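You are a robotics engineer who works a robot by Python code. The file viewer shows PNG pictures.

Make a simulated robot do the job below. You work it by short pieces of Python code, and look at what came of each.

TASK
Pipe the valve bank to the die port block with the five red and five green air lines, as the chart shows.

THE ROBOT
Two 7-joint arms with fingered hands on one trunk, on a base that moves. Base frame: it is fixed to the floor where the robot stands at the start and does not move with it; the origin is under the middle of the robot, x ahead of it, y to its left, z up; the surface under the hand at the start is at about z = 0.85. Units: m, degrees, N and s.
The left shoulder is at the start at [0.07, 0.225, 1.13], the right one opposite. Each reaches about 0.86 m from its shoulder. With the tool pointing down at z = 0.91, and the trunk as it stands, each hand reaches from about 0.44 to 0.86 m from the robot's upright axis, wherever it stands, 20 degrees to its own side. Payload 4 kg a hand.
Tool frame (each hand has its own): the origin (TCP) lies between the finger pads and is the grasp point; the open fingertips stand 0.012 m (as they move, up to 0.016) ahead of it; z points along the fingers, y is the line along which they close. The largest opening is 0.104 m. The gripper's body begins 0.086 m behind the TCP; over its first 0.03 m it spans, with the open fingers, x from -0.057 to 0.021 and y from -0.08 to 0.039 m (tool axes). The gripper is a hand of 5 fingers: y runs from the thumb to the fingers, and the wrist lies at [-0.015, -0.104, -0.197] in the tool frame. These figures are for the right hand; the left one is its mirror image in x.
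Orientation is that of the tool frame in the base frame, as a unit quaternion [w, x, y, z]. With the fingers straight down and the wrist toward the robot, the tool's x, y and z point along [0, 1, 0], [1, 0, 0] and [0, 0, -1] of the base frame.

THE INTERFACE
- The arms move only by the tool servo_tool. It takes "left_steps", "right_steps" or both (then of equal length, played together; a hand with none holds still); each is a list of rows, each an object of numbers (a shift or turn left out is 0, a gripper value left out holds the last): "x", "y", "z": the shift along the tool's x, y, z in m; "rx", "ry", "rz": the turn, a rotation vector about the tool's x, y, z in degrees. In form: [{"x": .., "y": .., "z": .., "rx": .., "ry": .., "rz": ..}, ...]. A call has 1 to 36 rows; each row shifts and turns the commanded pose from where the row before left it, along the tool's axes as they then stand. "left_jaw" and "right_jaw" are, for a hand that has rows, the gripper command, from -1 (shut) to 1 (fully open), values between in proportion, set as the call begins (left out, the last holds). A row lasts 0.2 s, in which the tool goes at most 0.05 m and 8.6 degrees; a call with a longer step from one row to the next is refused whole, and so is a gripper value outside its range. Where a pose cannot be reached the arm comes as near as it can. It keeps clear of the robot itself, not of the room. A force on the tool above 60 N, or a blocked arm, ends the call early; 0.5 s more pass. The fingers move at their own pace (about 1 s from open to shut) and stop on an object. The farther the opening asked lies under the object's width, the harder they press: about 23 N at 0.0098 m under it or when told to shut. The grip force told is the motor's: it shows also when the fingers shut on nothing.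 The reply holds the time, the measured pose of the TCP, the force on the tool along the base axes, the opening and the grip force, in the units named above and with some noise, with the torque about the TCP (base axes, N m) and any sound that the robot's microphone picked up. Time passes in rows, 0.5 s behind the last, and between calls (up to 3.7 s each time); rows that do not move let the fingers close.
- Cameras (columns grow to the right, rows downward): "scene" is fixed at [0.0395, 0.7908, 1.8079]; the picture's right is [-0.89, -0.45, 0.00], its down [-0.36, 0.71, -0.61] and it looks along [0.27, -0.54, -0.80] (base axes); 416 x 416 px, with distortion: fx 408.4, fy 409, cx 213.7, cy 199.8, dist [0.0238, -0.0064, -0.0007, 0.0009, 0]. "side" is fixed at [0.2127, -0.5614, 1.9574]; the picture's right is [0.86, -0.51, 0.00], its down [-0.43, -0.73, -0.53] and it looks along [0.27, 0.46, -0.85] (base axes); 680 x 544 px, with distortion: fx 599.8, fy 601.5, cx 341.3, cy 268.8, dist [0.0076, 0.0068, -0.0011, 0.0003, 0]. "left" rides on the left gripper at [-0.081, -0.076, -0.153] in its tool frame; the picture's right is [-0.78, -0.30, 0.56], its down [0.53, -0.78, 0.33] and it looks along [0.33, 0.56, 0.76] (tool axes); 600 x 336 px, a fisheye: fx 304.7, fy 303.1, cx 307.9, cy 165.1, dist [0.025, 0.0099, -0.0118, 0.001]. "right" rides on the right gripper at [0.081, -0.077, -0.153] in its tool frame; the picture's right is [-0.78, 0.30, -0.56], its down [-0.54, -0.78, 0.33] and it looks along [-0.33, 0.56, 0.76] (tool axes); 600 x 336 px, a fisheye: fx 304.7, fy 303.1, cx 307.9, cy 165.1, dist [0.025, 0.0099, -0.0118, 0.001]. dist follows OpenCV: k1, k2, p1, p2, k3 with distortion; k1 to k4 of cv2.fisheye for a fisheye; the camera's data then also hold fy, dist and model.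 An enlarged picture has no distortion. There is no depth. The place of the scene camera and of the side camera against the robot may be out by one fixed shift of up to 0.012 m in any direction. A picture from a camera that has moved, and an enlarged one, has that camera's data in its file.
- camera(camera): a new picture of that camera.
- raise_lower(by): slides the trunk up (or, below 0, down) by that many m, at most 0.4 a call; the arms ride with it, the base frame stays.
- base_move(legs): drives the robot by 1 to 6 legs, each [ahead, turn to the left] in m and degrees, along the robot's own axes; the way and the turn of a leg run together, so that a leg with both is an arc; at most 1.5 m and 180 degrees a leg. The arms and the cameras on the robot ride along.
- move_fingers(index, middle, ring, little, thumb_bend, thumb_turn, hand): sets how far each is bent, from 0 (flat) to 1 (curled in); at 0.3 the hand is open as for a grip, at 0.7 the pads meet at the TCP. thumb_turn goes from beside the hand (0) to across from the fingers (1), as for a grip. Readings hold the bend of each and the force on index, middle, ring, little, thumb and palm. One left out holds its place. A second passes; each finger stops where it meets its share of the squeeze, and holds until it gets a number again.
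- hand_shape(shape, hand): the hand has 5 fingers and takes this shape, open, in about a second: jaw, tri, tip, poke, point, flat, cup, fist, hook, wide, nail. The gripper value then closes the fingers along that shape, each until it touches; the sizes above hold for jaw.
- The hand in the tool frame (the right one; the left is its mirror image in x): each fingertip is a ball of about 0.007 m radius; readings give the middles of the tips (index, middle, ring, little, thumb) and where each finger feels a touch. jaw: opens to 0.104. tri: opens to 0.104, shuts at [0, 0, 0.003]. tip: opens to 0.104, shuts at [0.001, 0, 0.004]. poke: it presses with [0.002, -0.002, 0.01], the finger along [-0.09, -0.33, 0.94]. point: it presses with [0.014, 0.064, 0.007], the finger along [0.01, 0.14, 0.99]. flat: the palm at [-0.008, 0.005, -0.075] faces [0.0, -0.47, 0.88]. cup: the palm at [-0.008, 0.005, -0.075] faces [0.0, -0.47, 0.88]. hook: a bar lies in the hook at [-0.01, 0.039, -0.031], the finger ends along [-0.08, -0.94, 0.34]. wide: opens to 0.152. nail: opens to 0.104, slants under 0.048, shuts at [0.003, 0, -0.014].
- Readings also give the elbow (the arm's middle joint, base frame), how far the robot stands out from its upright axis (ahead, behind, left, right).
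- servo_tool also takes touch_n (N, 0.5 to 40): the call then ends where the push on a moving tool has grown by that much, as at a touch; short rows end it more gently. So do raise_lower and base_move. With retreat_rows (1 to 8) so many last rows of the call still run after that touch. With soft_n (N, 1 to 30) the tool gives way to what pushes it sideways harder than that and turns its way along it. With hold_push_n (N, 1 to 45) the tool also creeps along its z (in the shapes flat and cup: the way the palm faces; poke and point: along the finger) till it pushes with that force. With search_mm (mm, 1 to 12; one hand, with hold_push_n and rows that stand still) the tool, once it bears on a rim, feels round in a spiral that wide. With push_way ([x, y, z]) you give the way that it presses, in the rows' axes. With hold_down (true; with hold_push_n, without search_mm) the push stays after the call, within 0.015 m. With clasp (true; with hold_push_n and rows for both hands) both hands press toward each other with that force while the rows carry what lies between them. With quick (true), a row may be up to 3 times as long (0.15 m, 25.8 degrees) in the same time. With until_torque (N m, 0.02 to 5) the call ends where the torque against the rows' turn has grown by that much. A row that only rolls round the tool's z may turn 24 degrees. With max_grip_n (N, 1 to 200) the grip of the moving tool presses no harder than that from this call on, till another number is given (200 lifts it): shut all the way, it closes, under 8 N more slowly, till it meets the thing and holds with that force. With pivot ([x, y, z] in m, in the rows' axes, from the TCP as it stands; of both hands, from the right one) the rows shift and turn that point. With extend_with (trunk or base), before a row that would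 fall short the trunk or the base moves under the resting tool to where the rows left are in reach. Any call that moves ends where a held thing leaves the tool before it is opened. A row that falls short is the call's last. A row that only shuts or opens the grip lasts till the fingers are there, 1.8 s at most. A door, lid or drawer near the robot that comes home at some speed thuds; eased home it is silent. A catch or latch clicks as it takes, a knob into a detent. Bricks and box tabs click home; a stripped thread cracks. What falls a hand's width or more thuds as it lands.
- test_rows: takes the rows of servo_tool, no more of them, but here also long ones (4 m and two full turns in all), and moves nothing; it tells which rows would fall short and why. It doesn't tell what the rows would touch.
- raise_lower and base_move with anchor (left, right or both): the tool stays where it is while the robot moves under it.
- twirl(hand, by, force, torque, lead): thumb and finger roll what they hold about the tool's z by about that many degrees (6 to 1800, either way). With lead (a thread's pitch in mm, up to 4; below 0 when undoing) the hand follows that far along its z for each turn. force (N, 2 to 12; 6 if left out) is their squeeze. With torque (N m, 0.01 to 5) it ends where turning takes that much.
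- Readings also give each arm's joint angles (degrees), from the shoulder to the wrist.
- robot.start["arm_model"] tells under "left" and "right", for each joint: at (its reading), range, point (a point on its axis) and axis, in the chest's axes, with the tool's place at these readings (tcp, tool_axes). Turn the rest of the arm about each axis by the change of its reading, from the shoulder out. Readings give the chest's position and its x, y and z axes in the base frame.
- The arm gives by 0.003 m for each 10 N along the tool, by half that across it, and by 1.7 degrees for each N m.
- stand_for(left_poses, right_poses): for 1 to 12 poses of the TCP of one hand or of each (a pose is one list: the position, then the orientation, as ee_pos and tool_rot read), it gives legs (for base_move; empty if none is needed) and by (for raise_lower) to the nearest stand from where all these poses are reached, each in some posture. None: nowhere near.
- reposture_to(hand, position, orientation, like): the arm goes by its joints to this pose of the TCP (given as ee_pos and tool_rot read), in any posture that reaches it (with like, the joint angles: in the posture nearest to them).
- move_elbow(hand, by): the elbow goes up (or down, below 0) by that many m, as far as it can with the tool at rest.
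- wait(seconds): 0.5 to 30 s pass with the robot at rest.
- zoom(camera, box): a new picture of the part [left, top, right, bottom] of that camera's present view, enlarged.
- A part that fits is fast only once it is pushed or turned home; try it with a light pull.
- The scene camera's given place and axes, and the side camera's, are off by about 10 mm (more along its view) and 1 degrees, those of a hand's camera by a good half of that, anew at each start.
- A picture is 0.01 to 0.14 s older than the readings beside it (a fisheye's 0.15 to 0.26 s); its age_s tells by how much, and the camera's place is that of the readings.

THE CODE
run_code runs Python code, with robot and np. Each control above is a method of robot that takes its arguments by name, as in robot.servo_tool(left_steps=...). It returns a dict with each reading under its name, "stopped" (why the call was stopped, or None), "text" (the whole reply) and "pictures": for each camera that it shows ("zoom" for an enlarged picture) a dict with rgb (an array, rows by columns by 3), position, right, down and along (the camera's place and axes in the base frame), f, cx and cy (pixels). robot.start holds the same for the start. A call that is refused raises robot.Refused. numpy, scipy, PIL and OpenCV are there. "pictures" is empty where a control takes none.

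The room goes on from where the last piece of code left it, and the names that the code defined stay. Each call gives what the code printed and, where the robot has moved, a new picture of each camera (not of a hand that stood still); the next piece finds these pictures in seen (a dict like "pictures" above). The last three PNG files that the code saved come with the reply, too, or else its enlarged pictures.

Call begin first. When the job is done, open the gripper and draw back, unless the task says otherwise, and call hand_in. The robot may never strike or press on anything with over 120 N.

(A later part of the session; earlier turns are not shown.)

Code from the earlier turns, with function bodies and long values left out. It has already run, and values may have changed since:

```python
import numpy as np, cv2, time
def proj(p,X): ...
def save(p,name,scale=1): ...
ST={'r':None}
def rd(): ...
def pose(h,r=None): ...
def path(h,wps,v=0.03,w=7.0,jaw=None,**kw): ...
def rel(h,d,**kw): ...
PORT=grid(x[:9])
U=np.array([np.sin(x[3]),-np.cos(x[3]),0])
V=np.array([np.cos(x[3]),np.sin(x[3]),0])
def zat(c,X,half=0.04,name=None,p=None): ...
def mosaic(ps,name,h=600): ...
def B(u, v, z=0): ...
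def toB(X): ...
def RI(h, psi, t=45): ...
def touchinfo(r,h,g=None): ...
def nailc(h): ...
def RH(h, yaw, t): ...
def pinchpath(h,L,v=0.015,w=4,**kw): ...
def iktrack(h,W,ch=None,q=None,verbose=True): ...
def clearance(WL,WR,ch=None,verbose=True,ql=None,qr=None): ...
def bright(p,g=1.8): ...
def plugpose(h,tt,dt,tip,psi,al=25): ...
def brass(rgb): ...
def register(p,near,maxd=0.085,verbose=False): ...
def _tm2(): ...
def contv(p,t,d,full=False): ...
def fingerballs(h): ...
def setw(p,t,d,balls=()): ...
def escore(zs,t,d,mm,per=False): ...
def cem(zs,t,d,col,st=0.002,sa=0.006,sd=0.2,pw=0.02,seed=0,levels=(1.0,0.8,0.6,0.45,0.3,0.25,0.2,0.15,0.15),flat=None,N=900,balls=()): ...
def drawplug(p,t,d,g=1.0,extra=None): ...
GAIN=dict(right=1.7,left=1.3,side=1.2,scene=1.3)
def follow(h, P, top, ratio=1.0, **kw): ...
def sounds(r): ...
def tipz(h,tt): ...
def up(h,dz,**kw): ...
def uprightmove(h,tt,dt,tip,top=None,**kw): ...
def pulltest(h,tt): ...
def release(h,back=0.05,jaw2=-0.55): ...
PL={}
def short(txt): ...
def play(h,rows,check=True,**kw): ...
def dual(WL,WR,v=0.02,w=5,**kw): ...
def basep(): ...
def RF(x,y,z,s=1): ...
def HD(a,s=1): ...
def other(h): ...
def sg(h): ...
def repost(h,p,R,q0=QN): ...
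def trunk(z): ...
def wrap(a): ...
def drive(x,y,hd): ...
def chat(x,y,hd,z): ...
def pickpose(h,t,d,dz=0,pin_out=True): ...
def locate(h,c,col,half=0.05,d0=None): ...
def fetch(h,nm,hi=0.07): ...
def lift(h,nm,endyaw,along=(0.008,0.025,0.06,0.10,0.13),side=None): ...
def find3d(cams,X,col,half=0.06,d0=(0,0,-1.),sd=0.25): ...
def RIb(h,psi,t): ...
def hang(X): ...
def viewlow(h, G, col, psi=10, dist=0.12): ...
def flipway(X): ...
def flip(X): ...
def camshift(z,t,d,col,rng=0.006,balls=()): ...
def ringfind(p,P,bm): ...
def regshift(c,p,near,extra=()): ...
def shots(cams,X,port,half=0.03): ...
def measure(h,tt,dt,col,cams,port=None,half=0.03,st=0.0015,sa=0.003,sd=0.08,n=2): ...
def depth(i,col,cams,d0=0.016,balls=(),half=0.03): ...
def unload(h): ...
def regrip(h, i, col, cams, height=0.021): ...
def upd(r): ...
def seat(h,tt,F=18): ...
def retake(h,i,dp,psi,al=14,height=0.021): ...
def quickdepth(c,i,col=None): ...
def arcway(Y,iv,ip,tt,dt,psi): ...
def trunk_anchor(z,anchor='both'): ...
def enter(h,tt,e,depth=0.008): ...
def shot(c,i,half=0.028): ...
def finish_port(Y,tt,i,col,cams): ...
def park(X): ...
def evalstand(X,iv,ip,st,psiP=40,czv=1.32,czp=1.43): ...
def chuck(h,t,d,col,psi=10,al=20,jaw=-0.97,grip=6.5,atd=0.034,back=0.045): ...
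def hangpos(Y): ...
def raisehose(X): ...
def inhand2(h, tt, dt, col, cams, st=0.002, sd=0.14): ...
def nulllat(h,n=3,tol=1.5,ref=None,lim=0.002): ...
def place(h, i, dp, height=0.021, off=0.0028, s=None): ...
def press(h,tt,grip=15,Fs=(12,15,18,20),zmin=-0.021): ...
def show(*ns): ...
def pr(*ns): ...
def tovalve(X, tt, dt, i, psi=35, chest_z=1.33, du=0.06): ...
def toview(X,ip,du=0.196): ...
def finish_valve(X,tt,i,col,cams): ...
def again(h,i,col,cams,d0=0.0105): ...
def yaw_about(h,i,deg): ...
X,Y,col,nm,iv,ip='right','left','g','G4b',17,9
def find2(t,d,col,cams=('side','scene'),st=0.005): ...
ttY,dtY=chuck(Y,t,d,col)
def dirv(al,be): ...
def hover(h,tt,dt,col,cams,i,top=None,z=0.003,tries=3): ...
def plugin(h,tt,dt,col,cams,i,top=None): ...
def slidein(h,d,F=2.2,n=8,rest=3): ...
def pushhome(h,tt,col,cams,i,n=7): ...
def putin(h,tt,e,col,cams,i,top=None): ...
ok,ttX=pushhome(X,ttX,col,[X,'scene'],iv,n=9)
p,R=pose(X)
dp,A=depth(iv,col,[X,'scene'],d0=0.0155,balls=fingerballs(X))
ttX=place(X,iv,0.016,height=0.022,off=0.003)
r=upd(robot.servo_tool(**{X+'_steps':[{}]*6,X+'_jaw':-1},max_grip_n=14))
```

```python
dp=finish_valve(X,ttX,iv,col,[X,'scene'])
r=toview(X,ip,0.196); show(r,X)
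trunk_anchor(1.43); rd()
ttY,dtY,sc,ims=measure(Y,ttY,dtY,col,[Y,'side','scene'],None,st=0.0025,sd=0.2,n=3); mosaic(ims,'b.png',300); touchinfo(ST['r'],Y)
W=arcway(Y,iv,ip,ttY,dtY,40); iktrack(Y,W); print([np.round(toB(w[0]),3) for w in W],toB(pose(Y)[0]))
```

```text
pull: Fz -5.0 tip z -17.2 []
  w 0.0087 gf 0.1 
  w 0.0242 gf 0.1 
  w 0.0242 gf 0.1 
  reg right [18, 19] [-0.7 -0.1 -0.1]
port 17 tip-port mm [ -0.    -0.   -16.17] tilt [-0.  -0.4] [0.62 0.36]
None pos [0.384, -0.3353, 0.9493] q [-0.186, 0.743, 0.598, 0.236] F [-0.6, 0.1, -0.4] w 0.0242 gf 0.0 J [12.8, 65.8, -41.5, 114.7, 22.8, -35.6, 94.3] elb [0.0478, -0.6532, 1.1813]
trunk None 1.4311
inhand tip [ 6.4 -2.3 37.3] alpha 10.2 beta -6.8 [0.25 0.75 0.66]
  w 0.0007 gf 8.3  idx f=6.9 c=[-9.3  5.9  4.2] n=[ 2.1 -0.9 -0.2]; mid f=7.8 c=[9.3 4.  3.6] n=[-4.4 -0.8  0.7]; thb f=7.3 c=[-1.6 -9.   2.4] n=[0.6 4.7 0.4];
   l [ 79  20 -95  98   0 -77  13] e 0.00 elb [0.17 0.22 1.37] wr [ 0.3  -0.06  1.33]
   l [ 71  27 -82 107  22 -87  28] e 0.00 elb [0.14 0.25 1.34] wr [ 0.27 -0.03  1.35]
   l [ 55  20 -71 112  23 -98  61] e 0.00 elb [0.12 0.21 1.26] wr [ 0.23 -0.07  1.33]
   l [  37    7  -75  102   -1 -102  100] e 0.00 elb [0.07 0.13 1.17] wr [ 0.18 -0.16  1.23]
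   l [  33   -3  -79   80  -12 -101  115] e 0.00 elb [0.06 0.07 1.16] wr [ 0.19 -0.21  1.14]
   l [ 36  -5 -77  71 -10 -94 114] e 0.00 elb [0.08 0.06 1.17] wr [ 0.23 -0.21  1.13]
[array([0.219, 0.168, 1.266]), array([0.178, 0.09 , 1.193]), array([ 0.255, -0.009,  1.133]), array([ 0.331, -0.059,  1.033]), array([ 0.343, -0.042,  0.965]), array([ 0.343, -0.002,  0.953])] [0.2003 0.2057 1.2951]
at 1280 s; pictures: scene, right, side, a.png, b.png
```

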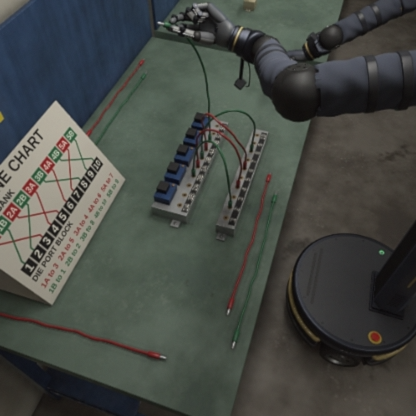

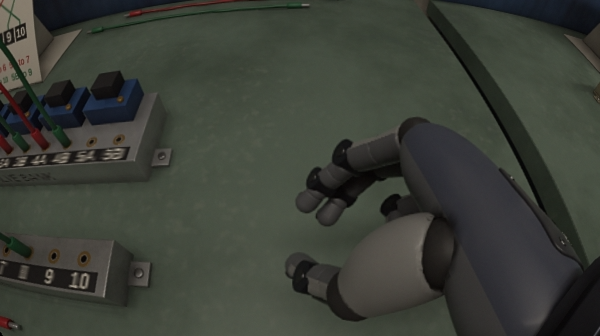

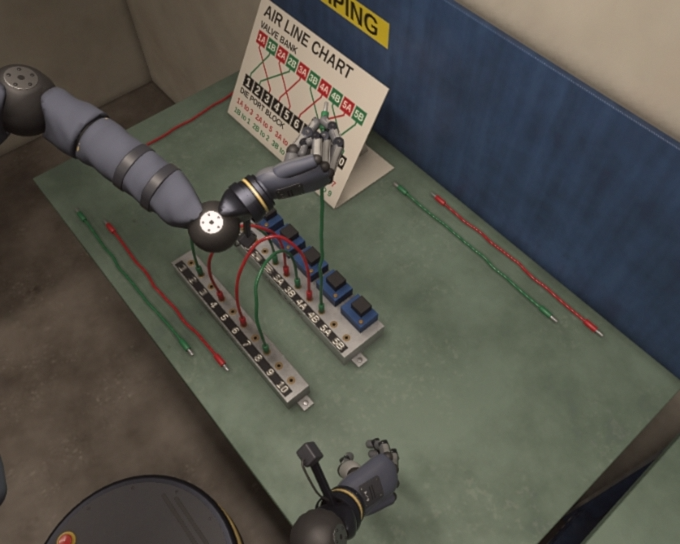

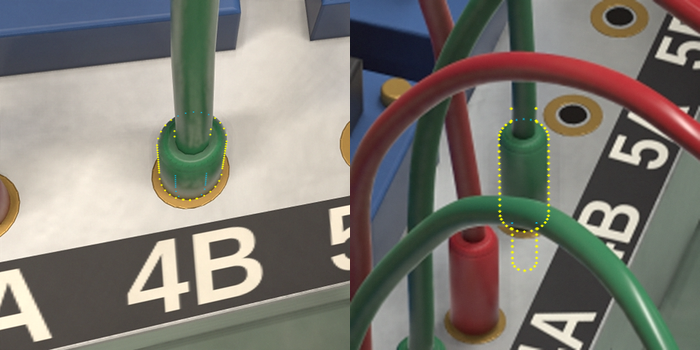

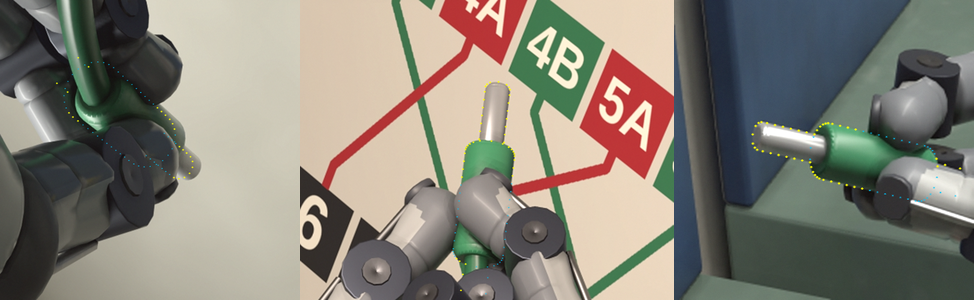

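```python
r=upd(robot.servo_tool(**{Y+'_steps':[{}]*2},max_grip_n=6.5)); touchinfo(r,Y)
W[1]=(W[1][0]+0.04*U,W[1][1]); W[2]=(W[2][0]+0.03*U,W[2][1])
r=path(Y,W[:3],v=.015,w=4); touchinfo(r,Y); r=path(Y,W[3:],v=.012,w=4); touchinfo(r,Y); rd(); rd()
ttY,dtY,sc,ims=measure(Y,ttY,dtY,col,[Y,X,'side'],PORT[ip],st=.002,sd=.2,n=3); mosaic(ims,'a.png',380)
```

```text
w 0.0002 gf 6.8  idx f=6.1 c=[-9.5  7.1  4.7] n=[ 3.5 -1.7 -0.4]; mid f=7.3 c=[8.8 3.5 3.2] n=[-3.7 -0.8  2.1]; thb f=6.2 c=[ -1.9 -10.    3. ] n=[-0.2  6.4 -0.3];
  w 0.0006 gf 6.6  idx f=5.3 c=[-9.5  7.1  4.7] n=[ 3.3 -2.3 -0.9]; mid f=6.8 c=[8.8 3.5 3.2] n=[-2.9 -1.4  1.2]; thb f=6.4 c=[ -1.9 -10.    3. ] n=[0.5 6.1 0.3];
  w 0.0006 gf 6.0  idx f=6.0 c=[-8.8  8.1  4.7] n=[ 2.7 -2.1 -0.5]; mid f=5.9 c=[8.9 2.7 2.2] n=[-4.7 -0.7  2.8]; thb f=5.8 c=[-1.8 -8.9  3.4] n=[ 0.2  5.2 -0.6];
  reg left [9] [-0.2  0.  -0. ]
  reg right [8, 9] [-0.5  0.3  0.5]
inhand tip [ 7.3 -1.2 37.5] alpha 12.8 beta -5.2 [0.61 0.57 0.63]
  tip-port u,v,z mm [-1.07  0.45 24.69] tilt u,v deg [-3.  -0.1]
at 1292 s; pictures: scene, left, side, a.png
```

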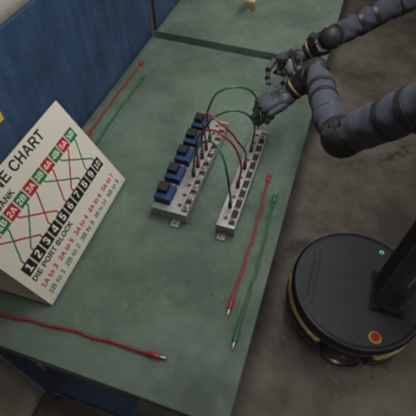

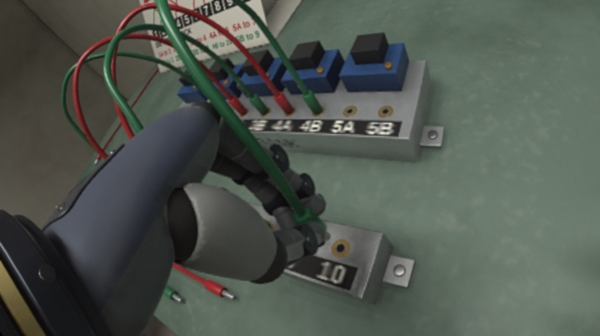

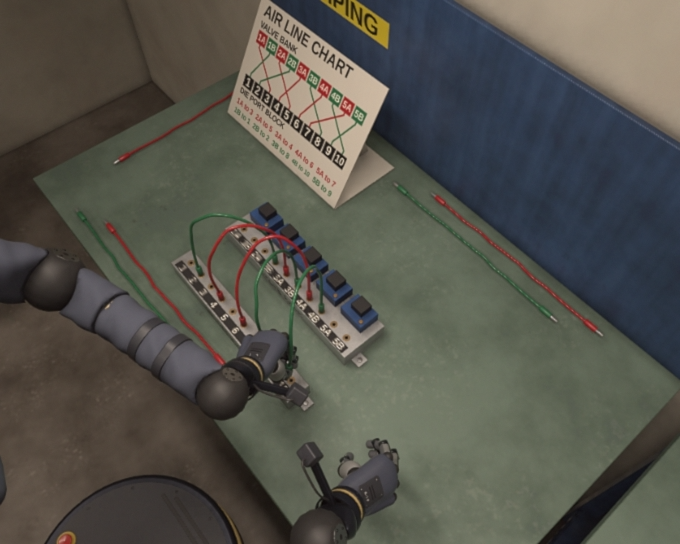

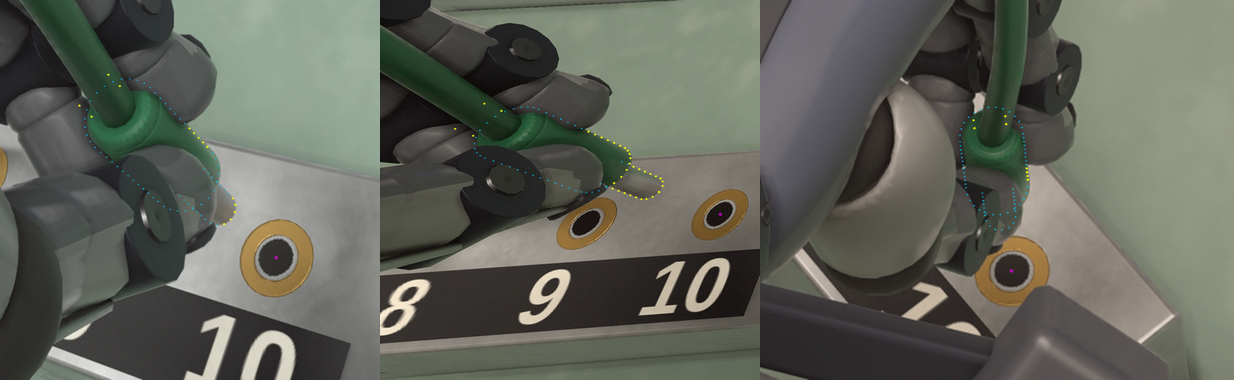

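```python
ok,ttY=plugin(Y,ttY,dtY,col,[Y,'side',X],ip); print(ok)
```

```text
left off target by 3.2 mm 0.4 deg
  reg left [9] [-0.2 -1.1 -0.6]
  reg right [9] [-0.3  0.3  0.2]
inhand tip [ 5.8 -3.3 38.9] alpha 12.3 beta -5.4 [0.48 0.49 0.47]
  tip-port u,v,z mm [-0.52  0.11  3.27] tilt u,v deg [ 0.2 -0. ]
enter: tip z -7.7 [-0.6, 0.4, 2.9]
  w 0.0007 gf 6.6  idx f=6.3 c=[-8.8  8.1  4.7] n=[ 1.2 -2.1 -0.6]; mid f=6.6 c=[8.3 2.1 2. ] n=[-4.  -0.6  1.7]; thb f=6.1 c=[-1.8 -8.9  3.4] n=[-0.1  4.7 -0.6];
first push tip z -10.3 [0.0, 0.4, 4.7]
  w 0.0127 gf 0.1 
  reg left [8] [-0.3 -0.7 -0.6]
  reg right [9] [-0.4  0.2  0.1]
port 9 tip-port mm [ -3.2    0.23 -10.44] tilt [-5.7 -0.6] [0.46 0.52 0.43]
place err [ 0.6  1.4 -0.9]
  w 0.0032 gf 10.7  idx f=4.1 c=[-9.1  5.   4.7] n=[ 4.1 -0.8 -3.6]; mid f=6.6 c=[10.3  6.6  3.8] n=[-4.6 -2.2  2.3]; thb f=9.0 c=[  0.  -10.8   3.6] n=[-0.3  4.8 -0.4];
 push 12 lat [-0.5  0.1] tip z -12.4 [-2.4, 0.6, 9.8] None [] [7.7, 16.0, 0.0, 0.1, 16.7, 0.0]
 push 15 lat [-1.5  0.3] tip z -15.6 [-2.9, 1.3, 13.0] None [] [4.0, 12.8, 0.1, 0.0, 17.2, 0.0]
 push 18 lat [-3.2  0.6] tip z -20.3 [-3.8, 0.8, 10.9] None ['heard: snap'] [4.2, 13.0, 0.0, 0.0, 17.1, 0.1]
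 seat tip z -20.3 -> -21.4 [-3.2, 2.4, 15.4] [4.6, 14.6, 0.0, 0.0, 17.6, 0.0]
snap [(1316.0, 'heard: snap')]
torque [0.06, 0.01, -0.02]
True
at 1318 s; pictures: scene, left, side, a.png, b.png
```

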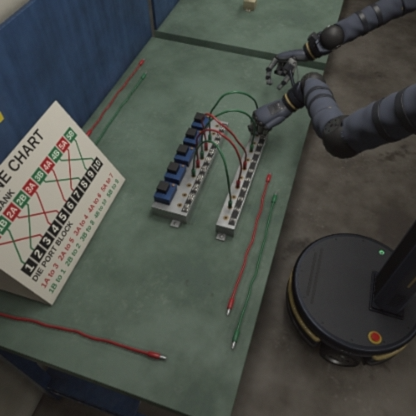

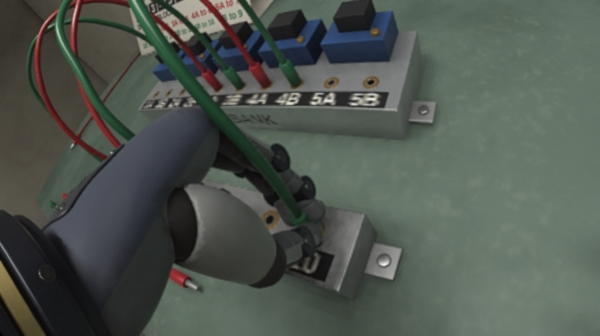

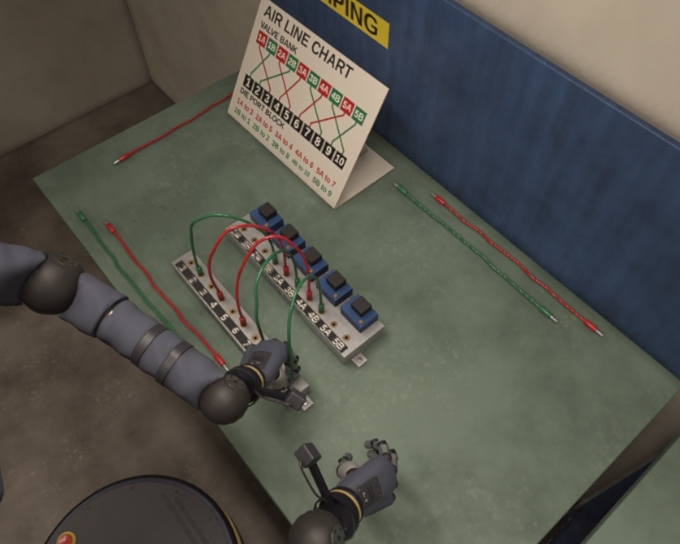

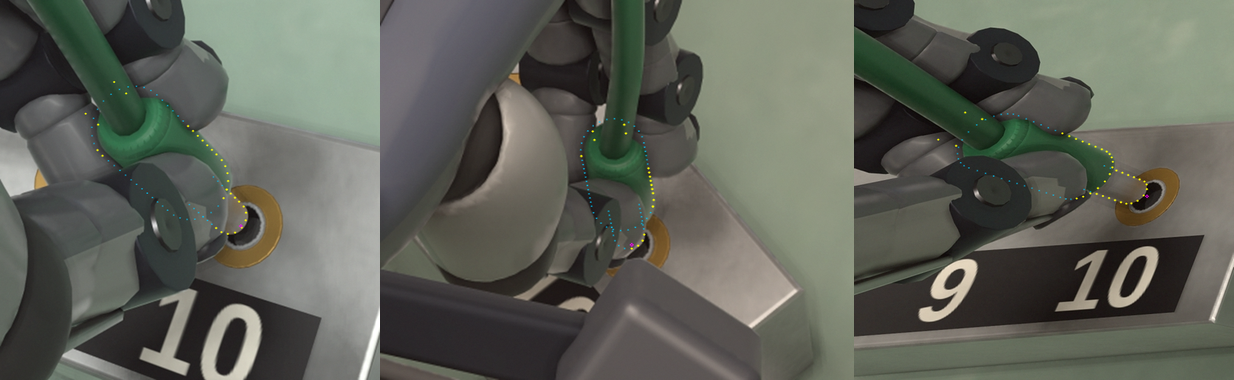

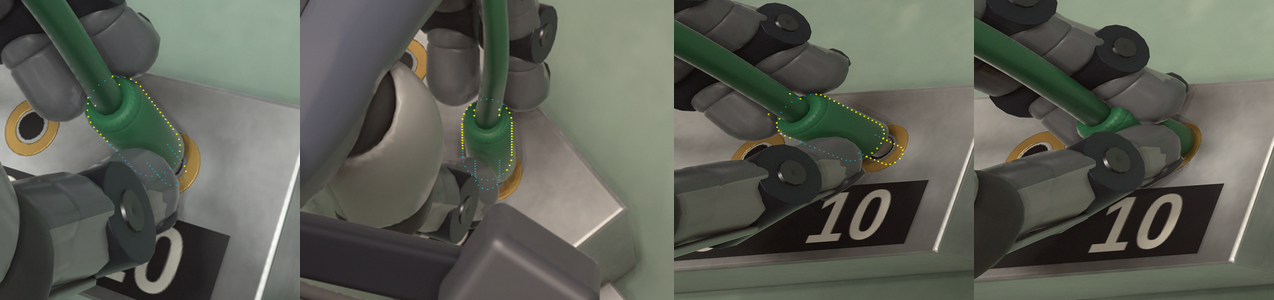

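```python
finish_port(Y,ttY,ip,col,[X,'side'])
dp,ims=depth(ip,col,[X,'side','scene']); mosaic(ims,'a.png',350)
z=zat('side',(PL['R5b'][0]+PL['R5a'][0])/2,0.28); save(z,'b.png')
for k in('R5b','R5a','G5b'): print(k,toB(PL[k][0]))
```

```text
pull: Fz -3.3 tip z -18.2 []
  w 0.0097 gf 0.1 
  w 0.0208 gf 0.1 
  w 0.0208 gf 0.1 
depth port 9 right 16.2 mm score 0.31
depth port 9 side 13.8 mm score 0.29
  reg right [8] [ 0.  -0.6 -0.7]
port 9 tip-port mm [ -0.43  -0.14 -16.6 ] tilt [-1.1 -0.8] [0.43 0.5  0.45]
R5b [0.6579 0.5386 0.8568]
R5a [0.1737 0.5396 0.8568]
G5b [0.5789 0.4946 0.8568]
at 1335 s; pictures: scene, left, side, a.png, b.png
```

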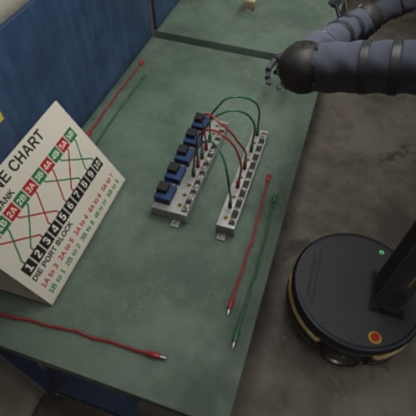

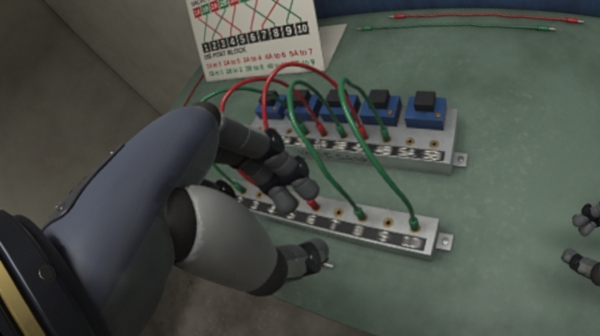

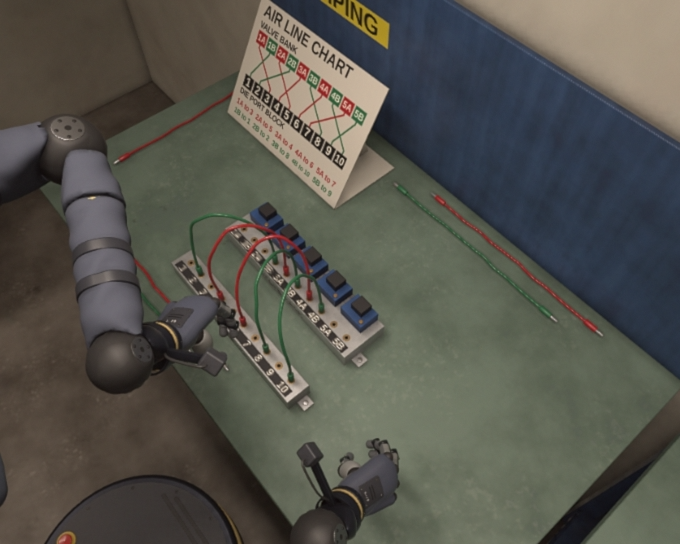

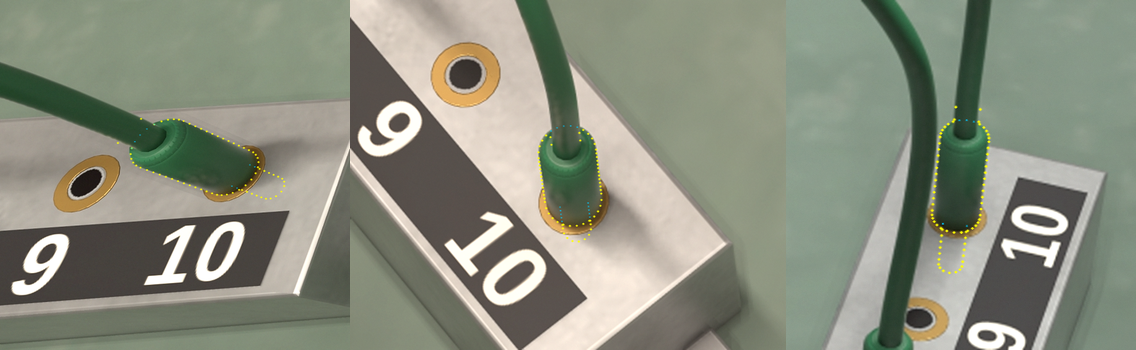

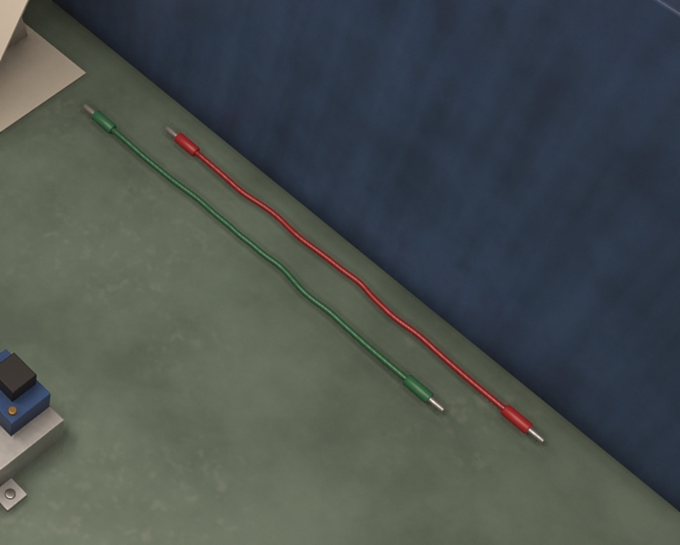

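```python
X,Y,col,nm,iv,ip='right','left','r','R5b',18,6
park(X); drive(0.03,-0.2,25); trunk(1.17)
upd(robot.hand_shape(shape='point',hand=X)); print(ST['r'][X+'_fingertips'])
R=RI(X,0,0); fi=np.array(ST['r'][X+'_fingertips'][0])
g=B(0.627,0.50,0.95)
path(X,[(g-R@fi,R)]); rd(); rd(); show(ST['r'],X)
t,d,_=PL[nm]; t2,d2,sc,im=locate(X,t-0.03*d,col,0.04,d); save(im,'pick.png',0.6)
z=zat(X,t-0.03*d,0.09); im=z['rgb'].copy()
for u in np.arange(0.54,0.72,0.01):
    for v,c in((0.578,(255,255,0)),(0.556,(0,255,255))):
        a,b=proj(z,B(u,v,0.851)); cv2.circle(im,(int(a),int(b)),2,c,-1)
save(bright({'rgb':im},1.7),'a.png')
```

```text
park right [54.9, 64.9, -42.9, 119.5, 60.9, -80.4, 47.4]
repost left None [92.0, 63.5, -63.0, 127.6, 48.3, -74.5, -14.9]
park left [92.0, 63.5, -63.0, 127.6, 48.3, -74.5, -14.9]
legs [[0.0, -20.992], [0.19, 0.0], [0.0, 36.192]]
None [0.0343, -0.1996, 24.9] []
[[0.0136, 0.0657, -0.002], [-0.0087, -0.0074, -0.0547], [-0.0246, -0.0111, -0.0557], [-0.0383, -0.0106, -0.061], [0.018, 0.0331, -0.0273]]
None pos [0.832, -0.3632, 0.9482] q [0.0, 0.645, 0.764, -0.001] F [0.1, -0.6, 0.0] w 0.0961 gf 0.1 J [59.5, 56.3, -44.2, 72.1, 53.8, -68.5, 23.1] elb [0.4615, -0.5408, 1.0833]
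flat plug [0.6572 0.5392 0.8568] heading -80.5 [0.75]
at 1359 s; pictures: scene, right, left, side, pick.png, a.png
```

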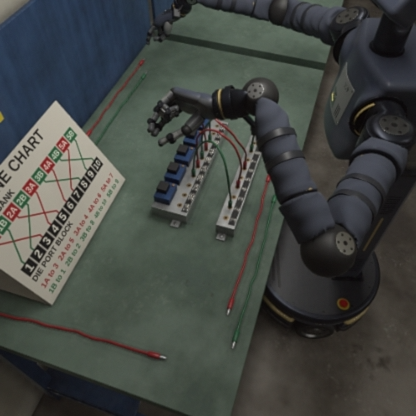

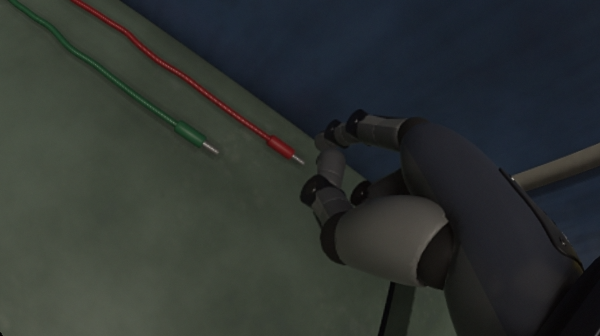

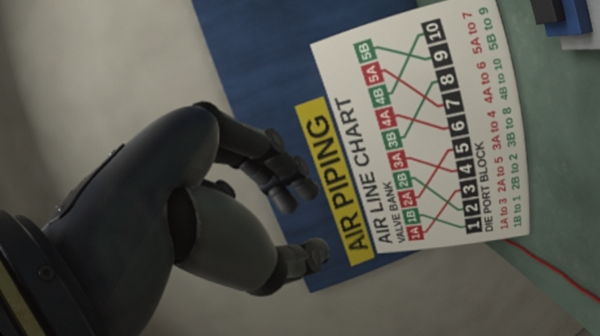

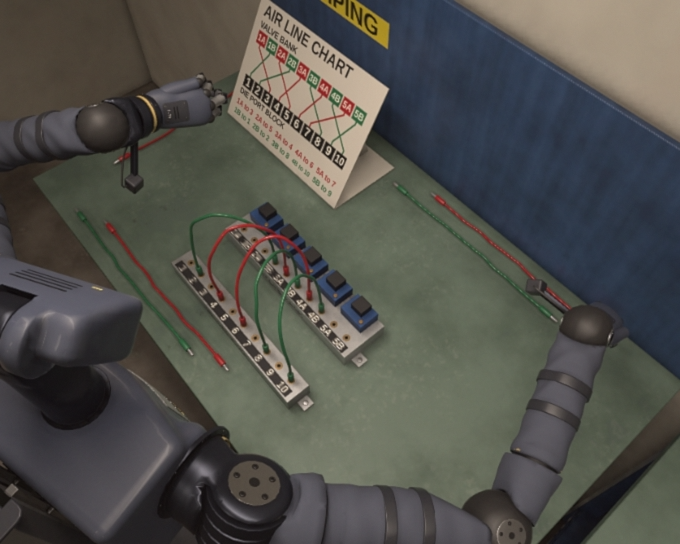

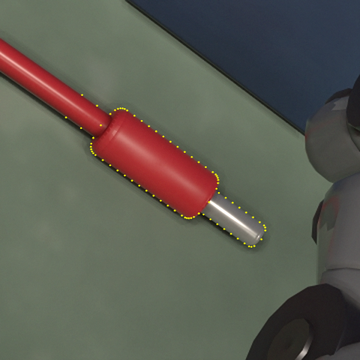

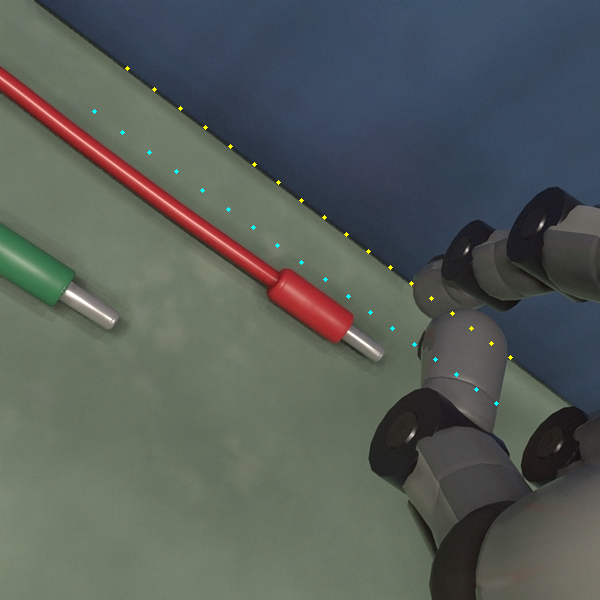

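```python
r=path(X,[(B(0.627,0.556,0.90)-R@fi,R)],v=0.01,touch_n=3); rd()
p,Rr=pose(X); print(toB(p+Rr@fi))
r=path(X,[(B(0.627,0.556,0.8585)-R@fi,R)],v=0.004,touch_n=2.5); rd(); touchinfo(ST['r'],X); p,Rr=pose(X); print(toB(p+Rr@fi),ST['r'][X+'_mean force'])
A=[bright(zat(X,t-0.03*d,0.05),1.7)]
if ST['r'][X+'_finger forces'][0]>0.5: up(X,0.001)
r=rel(X,-0.041*V,v=0.004,touch_n=5); touchinfo(r,X); rd(); A.append(bright(zat(X,t-0.03*d-0.035*V,0.05),1.7))
r=rel(X,0.003*V+[0,0,0.004]); r=rel(X,[0,0,0.06]-0.0*V,v=0.015); rd(); rd(); A.append(bright(zat(X,t-0.03*d-0.03*V,0.07),1.7)); mosaic(A,'a.png',400)
```

```text
[0.627  0.5544 0.9005]
  w 0.0961 gf 0.0 
[0.6253 0.5564 0.858 ] [-0.19, -0.16, -0.04]
  w 0.0961 gf 0.1  idx f=0.5 c=[13.9 63.5  0.8] n=[ 0.7 -1.5  4.6];
at 1373 s; pictures: scene, right, side, a.png
```

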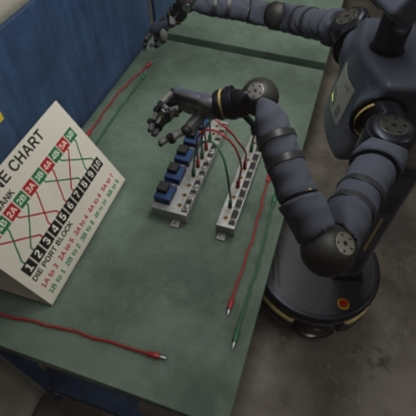

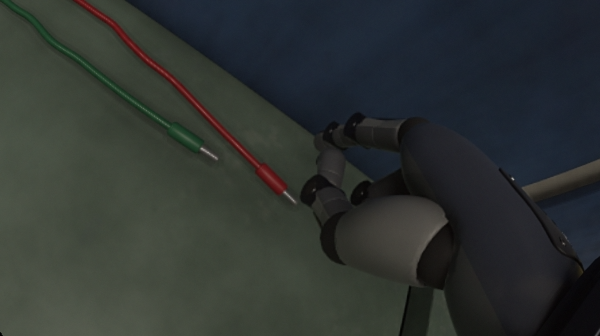

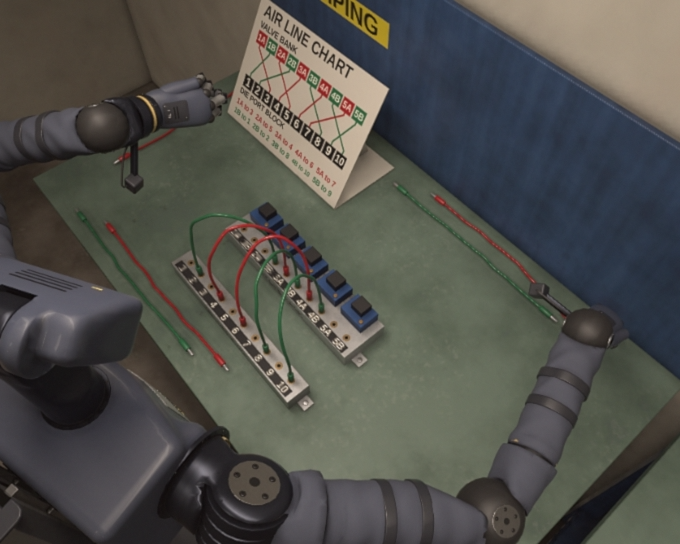

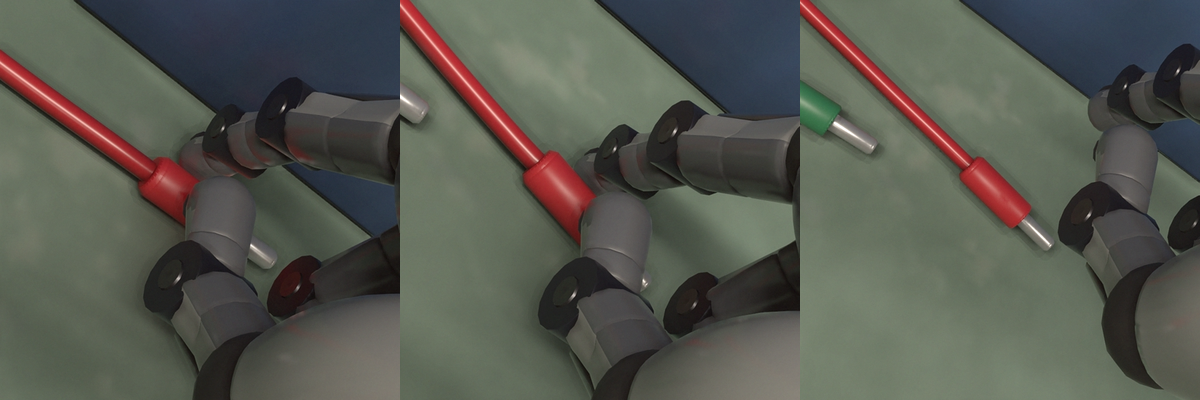

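```python
t2,d2,sc,im=locate(X,t-0.03*d-0.033*V,col,0.035,d); PL[nm]=(t2,d2,col); print(toB(t2-0.03*d2))
assert sc[0]>0.5 and toB(t2-0.03*d2)[1]<0.512
upd(robot.hand_shape(shape='nail',hand=X)); upd(robot.servo_tool(**{X+'_steps':[{}]*5,X+'_jaw':-0.5}))
ok=fetch(X,nm); print(ok); show(ST['r'],X)
```

```text
flat plug [0.6519 0.5003 0.8568] heading -93.3 [0.73]
[0.6227 0.507  0.8568]
flat plug [0.6529 0.4992 0.8568] heading -93.5 [0.67]
vs side cam mm [-0.9 -1.2  0. ]
  w 0.0253 gf 0.1  idx f=1.6 c=[  3.1  19.9 -14.1] n=[ 3.2 -2.9  7.5]; thb f=0.6 c=[  1.2 -20.4 -15.4] n=[1.  0.2 8.9];
  right off target by 3.1 mm 0.1 deg
  w 0.0069 gf 4.9  idx f=3.8 c=[  2.3   9.9 -13.8] n=[ 1.1 -5.2  0.3]; thb f=3.9 c=[  1.9 -13.4 -15.2] n=[0.9 6.3 0.4];
True
None pos [0.9003, -0.3361, 0.8602] q [0.002, 0.73, 0.683, 0.001] F [0.3, -0.9, 0.1] w 0.0069 gf 4.9 J [64.1, 37.0, -46.5, 40.3, 39.3, -57.0, 29.0] elb [0.4971, -0.4353, 1.0651]
at 1386 s; pictures: scene, right, side, pick.png
```

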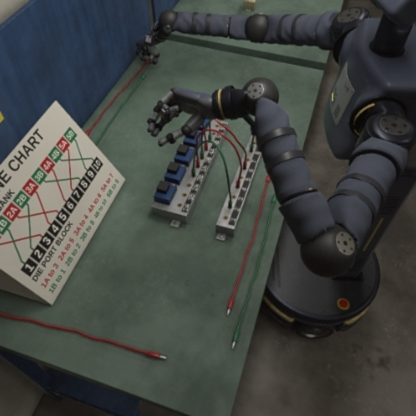

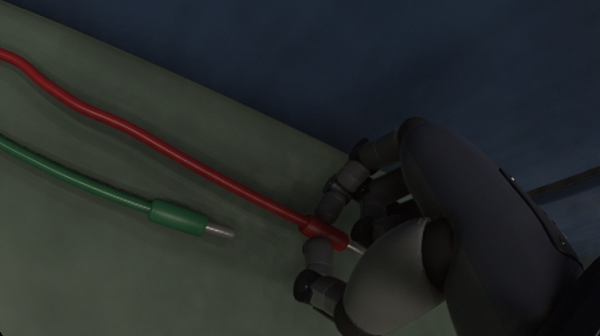

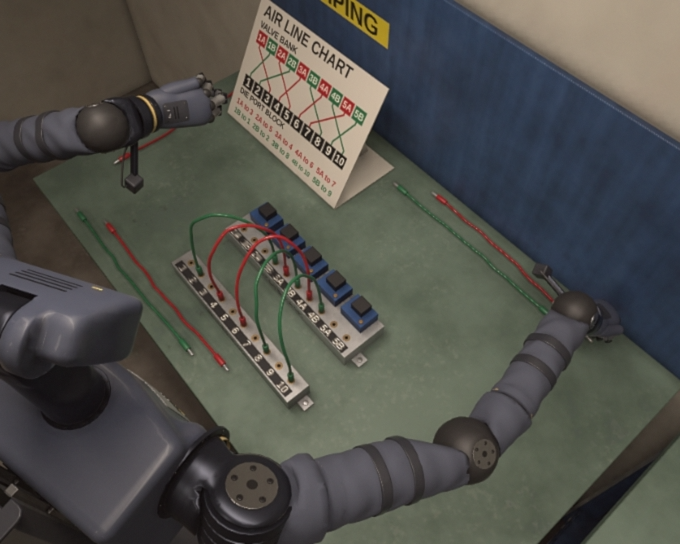

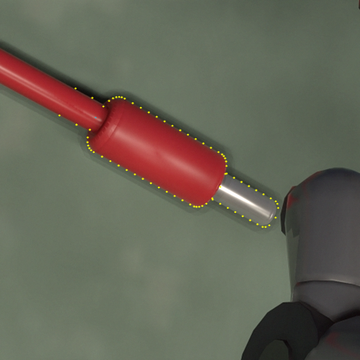

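```python
L=[(B(u,v,z),RH(X,yw,tl)) for u,v,z,tl,yw in [(0.615,0.503,0.907,15,-90),(0.593,0.497,0.957,32,-85),(0.543,0.49,1.057,52,-75),(0.483,0.48,1.157,68,-60),(0.42,0.45,1.277,82,-40)]]
r=pinchpath(X,L); touchinfo(r,X); assert r[X+'_grip_width']>0.004
raisehose(X); drive(-0.16,-0.16,10); touchinfo(ST['r'],X)
G=pose(X)[0]+pose(X)[1]@nailc(X)-[0,0,0.42]; print(G,toB(G))
t,d,sc,ims=viewlow(Y,G,col); t,d,sc,ims=find2(t,d,col); mosaic(ims,'a.png',300); print(t-0.03*d-G)
```

```text
w 0.0069 gf 5.1  idx f=3.8 c=[  2.3   9.9 -13.8] n=[ 0.8 -4.8  1.1]; thb f=3.9 c=[  1.9 -13.4 -15.2] n=[1.  6.5 0.7];
  w 0.0075 gf 5.2  idx f=4.5 c=[  3.4   8.7 -14.3] n=[ 1.4 -4.4  0.5]; thb f=4.8 c=[  2.4 -13.2 -15.3] n=[0.5 5.7 1.2];
legs [[0.0, -36.42], [-0.198, 0.0], [0.0, 21.52]]
None [-0.1624, -0.1588, 10.2] []
  w 0.0069 gf 5.2  idx f=4.0 c=[  3.4   8.7 -14.3] n=[ 0.2 -4.1  2.4]; thb f=4.2 c=[  2.4 -13.2 -15.3] n=[-1.1  6.3  1.5];
[ 0.4452 -0.1024  1.1309] [0.3178 0.0974 1.1309]
plug [0.3252 0.0942 1.0984] dir [-0.0004  0.0043 -1.    ] score [0.14 0.7  0.68] ['left', 'side', 'scene']
plug [0.3252 0.0942 1.0984] dir [-0.0003  0.0028 -1.    ] score [0.7  0.67] [np.float64(1.37), np.float64(1.37), np.float64(1.37), np.float64(1.37)]
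[-0.0019 -0.0079 -0.0025]
at 1417 s; pictures: scene, right, left, side, a.png
```

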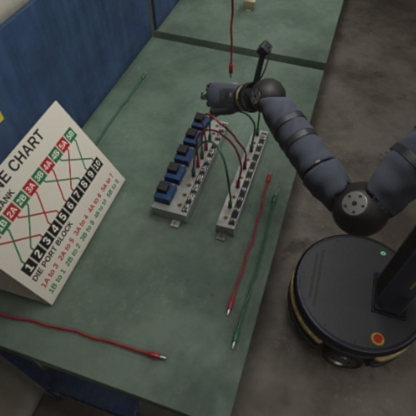

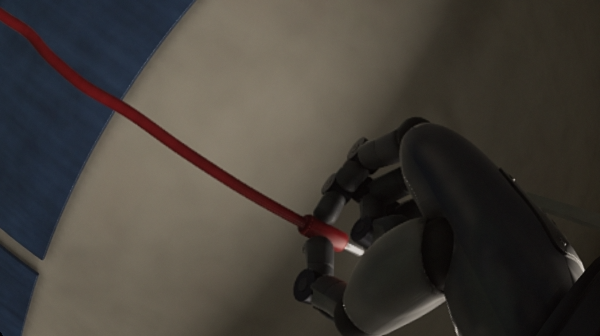

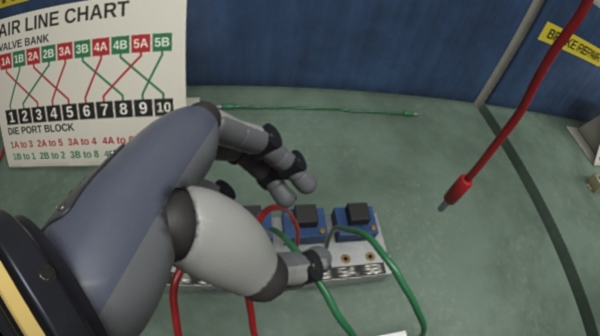

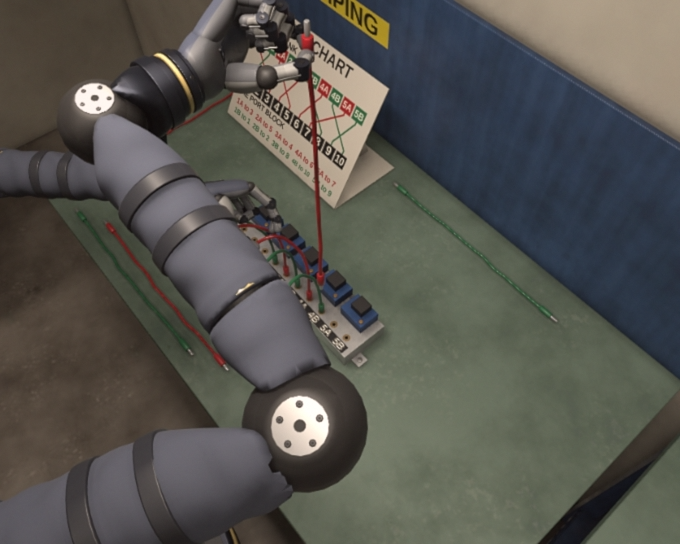

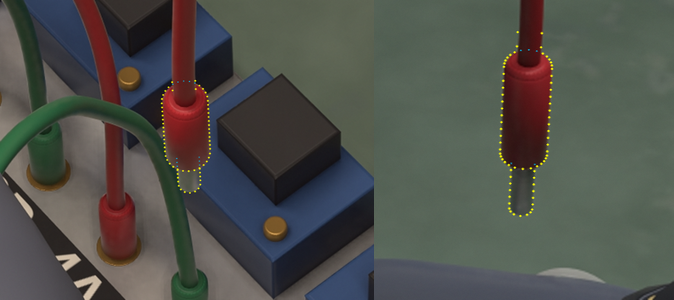

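```python
ttY,dtY=chuck(Y,t,d,col)
r=upd(robot.servo_tool(**{Y+'_steps':[{}]*3,Y+'_jaw':-0.97},max_grip_n=7.5)); touchinfo(r,Y)
ff=r[Y+'_finger forces']; assert min(ff[0],ff[1])>0.6,'weak finger'
flip(X)
t,d,sc,ims=viewlow(X,hangpos(Y),col); touchinfo(ST['r'],Y)
t,d,sc,ims=find2(t,d,col); mosaic(ims,'a.png',300)
```

```text
own-camera shift [2.  1.8 0. ] [0.53] move [ 1.9  2.  -0.1]
  w 0.0007 gf 3.0  mid f=3.1 c=[ 9.8 11.8  4.6] n=[-3.9 -3.6 -0.3]; thb f=3.4 c=[-1.2 -7.9  3. ] n=[1.1 5.9 0.6];
  w 0.0008 gf 3.2  mid f=3.5 c=[ 9.8 11.8  4.6] n=[-3.6 -3.3  0.5]; thb f=3.9 c=[-1.2 -7.9  3. ] n=[ 1.3  5.  -0.5];
Traceback (most recent call last):
  File "code139", line 3, in <module>
    ff=r[Y+'_finger forces']; assert min(ff[0],ff[1])>0.6,'weak finger'
                                     ^^^^^^^^^^^^^^^^^^^^
AssertionError: weak finger
at 1427 s; pictures: scene, left, side, chuck.png
```

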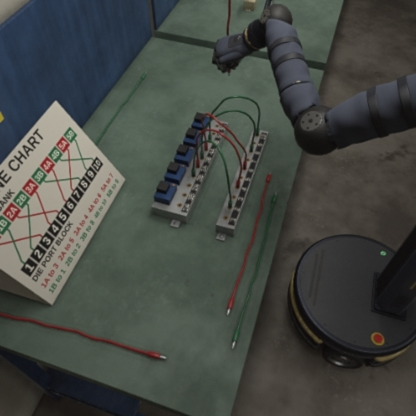

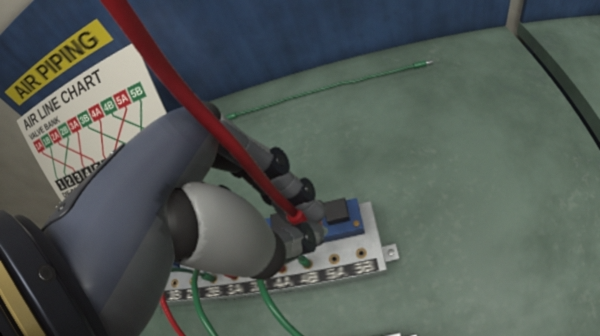

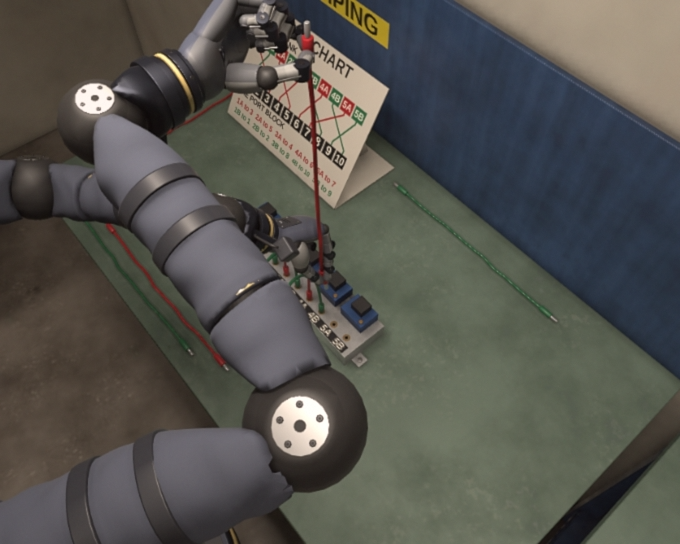

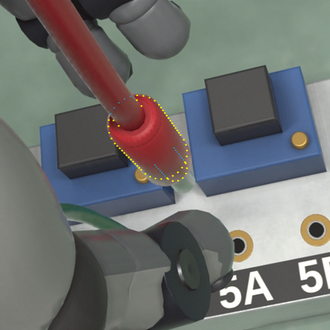

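```python
print(ST['r'][Y+'_fingertips'])
upd(robot.servo_tool(**{Y+'_steps':[{}]*4,Y+'_jaw':-0.45})); r=upd(robot.wait(seconds=1.5))
def recentre(h,col,tt,dt,atd=0.034,cx=-0.0003,grip=6.5):
    p,R=pose(h); t=p+R@tt; d=np.array([0,0,-1.]); z=zat(h,t-0.024*d,0.035); bl=fingerballs(h)
    t2,d2,sc=max([cem([z],t,d,col,st=0.0025,sa=0.001,sd=0.05,seed=k,balls=bl,pw=0.012) for k in range(3)],key=lambda r:r[2].sum())
    g=R.T@(t2-atd*d2-p); save(drawplug(z,t2,d2,GAIN[h]),'chuck.png',0.55); print('plug in tool',np.round(g*1000,1),sc)
    return g,sc
g,sc=recentre(Y,col,ttY,dtY)
```

```text
[[-0.0082, 0.0029, 0.004], [0.0098, 0.0118, 0.0046], [0.0251, -0.0059, -0.0607], [0.0367, -0.0071, -0.0668], [-0.0012, -0.0079, 0.003]]
plug in tool [ 0.7 -0.8  3.5] [0.61]
at 1431 s; pictures: scene, left, side, chuck.png
```

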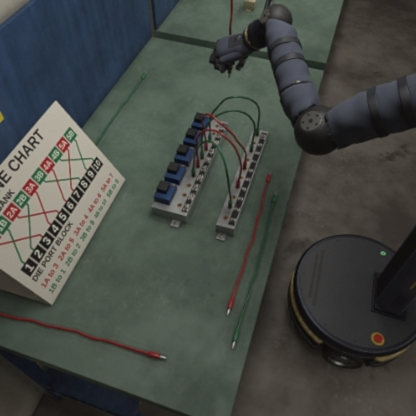

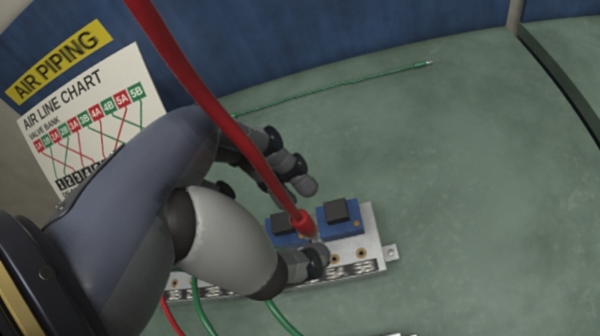

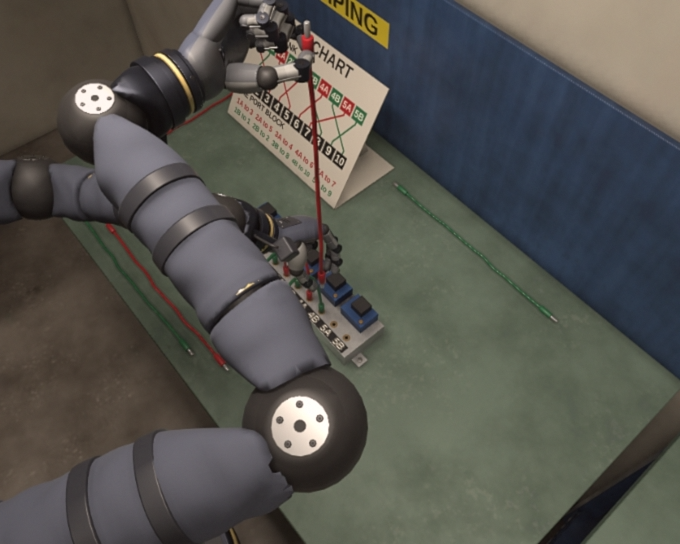

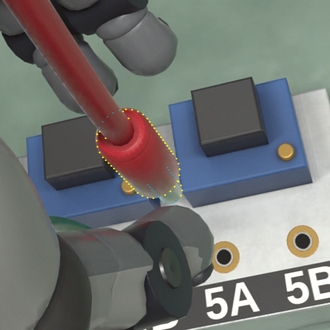

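```python
r=upd(robot.servo_tool(**{Y+'_steps':[{'x':0.0015},{}]})); rd()
r=upd(robot.servo_tool(**{Y+'_steps':[{}]*10,Y+'_jaw':-0.97},max_grip_n=6.5)); r=rd(); touchinfo(r,Y)
r=upd(robot.servo_tool(**{Y+'_steps':[{}]*3,Y+'_jaw':-0.97},max_grip_n=7.5)); touchinfo(r,Y)
```

```text
w 0.0 gf 5.1  idx f=2.6 c=[-8.6 -0.4  3.4] n=[ 2.5  1.1 -2.7]; mid f=4.8 c=[8.7 7.2 5.3] n=[-4.  -3.2  1.9]; thb f=6.7 c=[ -0.7 -11.8   4.6] n=[ 0.   5.3 -2.6];
  w 0.0 gf 5.5  idx f=3.4 c=[-8.6 -0.4  3.4] n=[ 1.8  1.6 -1.5]; mid f=6.2 c=[7.5 7.2 4.4] n=[-3.8 -2.9  2. ]; thb f=7.7 c=[ -0.7 -11.8   4.6] n=[-0.3  7.4 -1.5];
at 1437 s; pictures: scene, left, side
```

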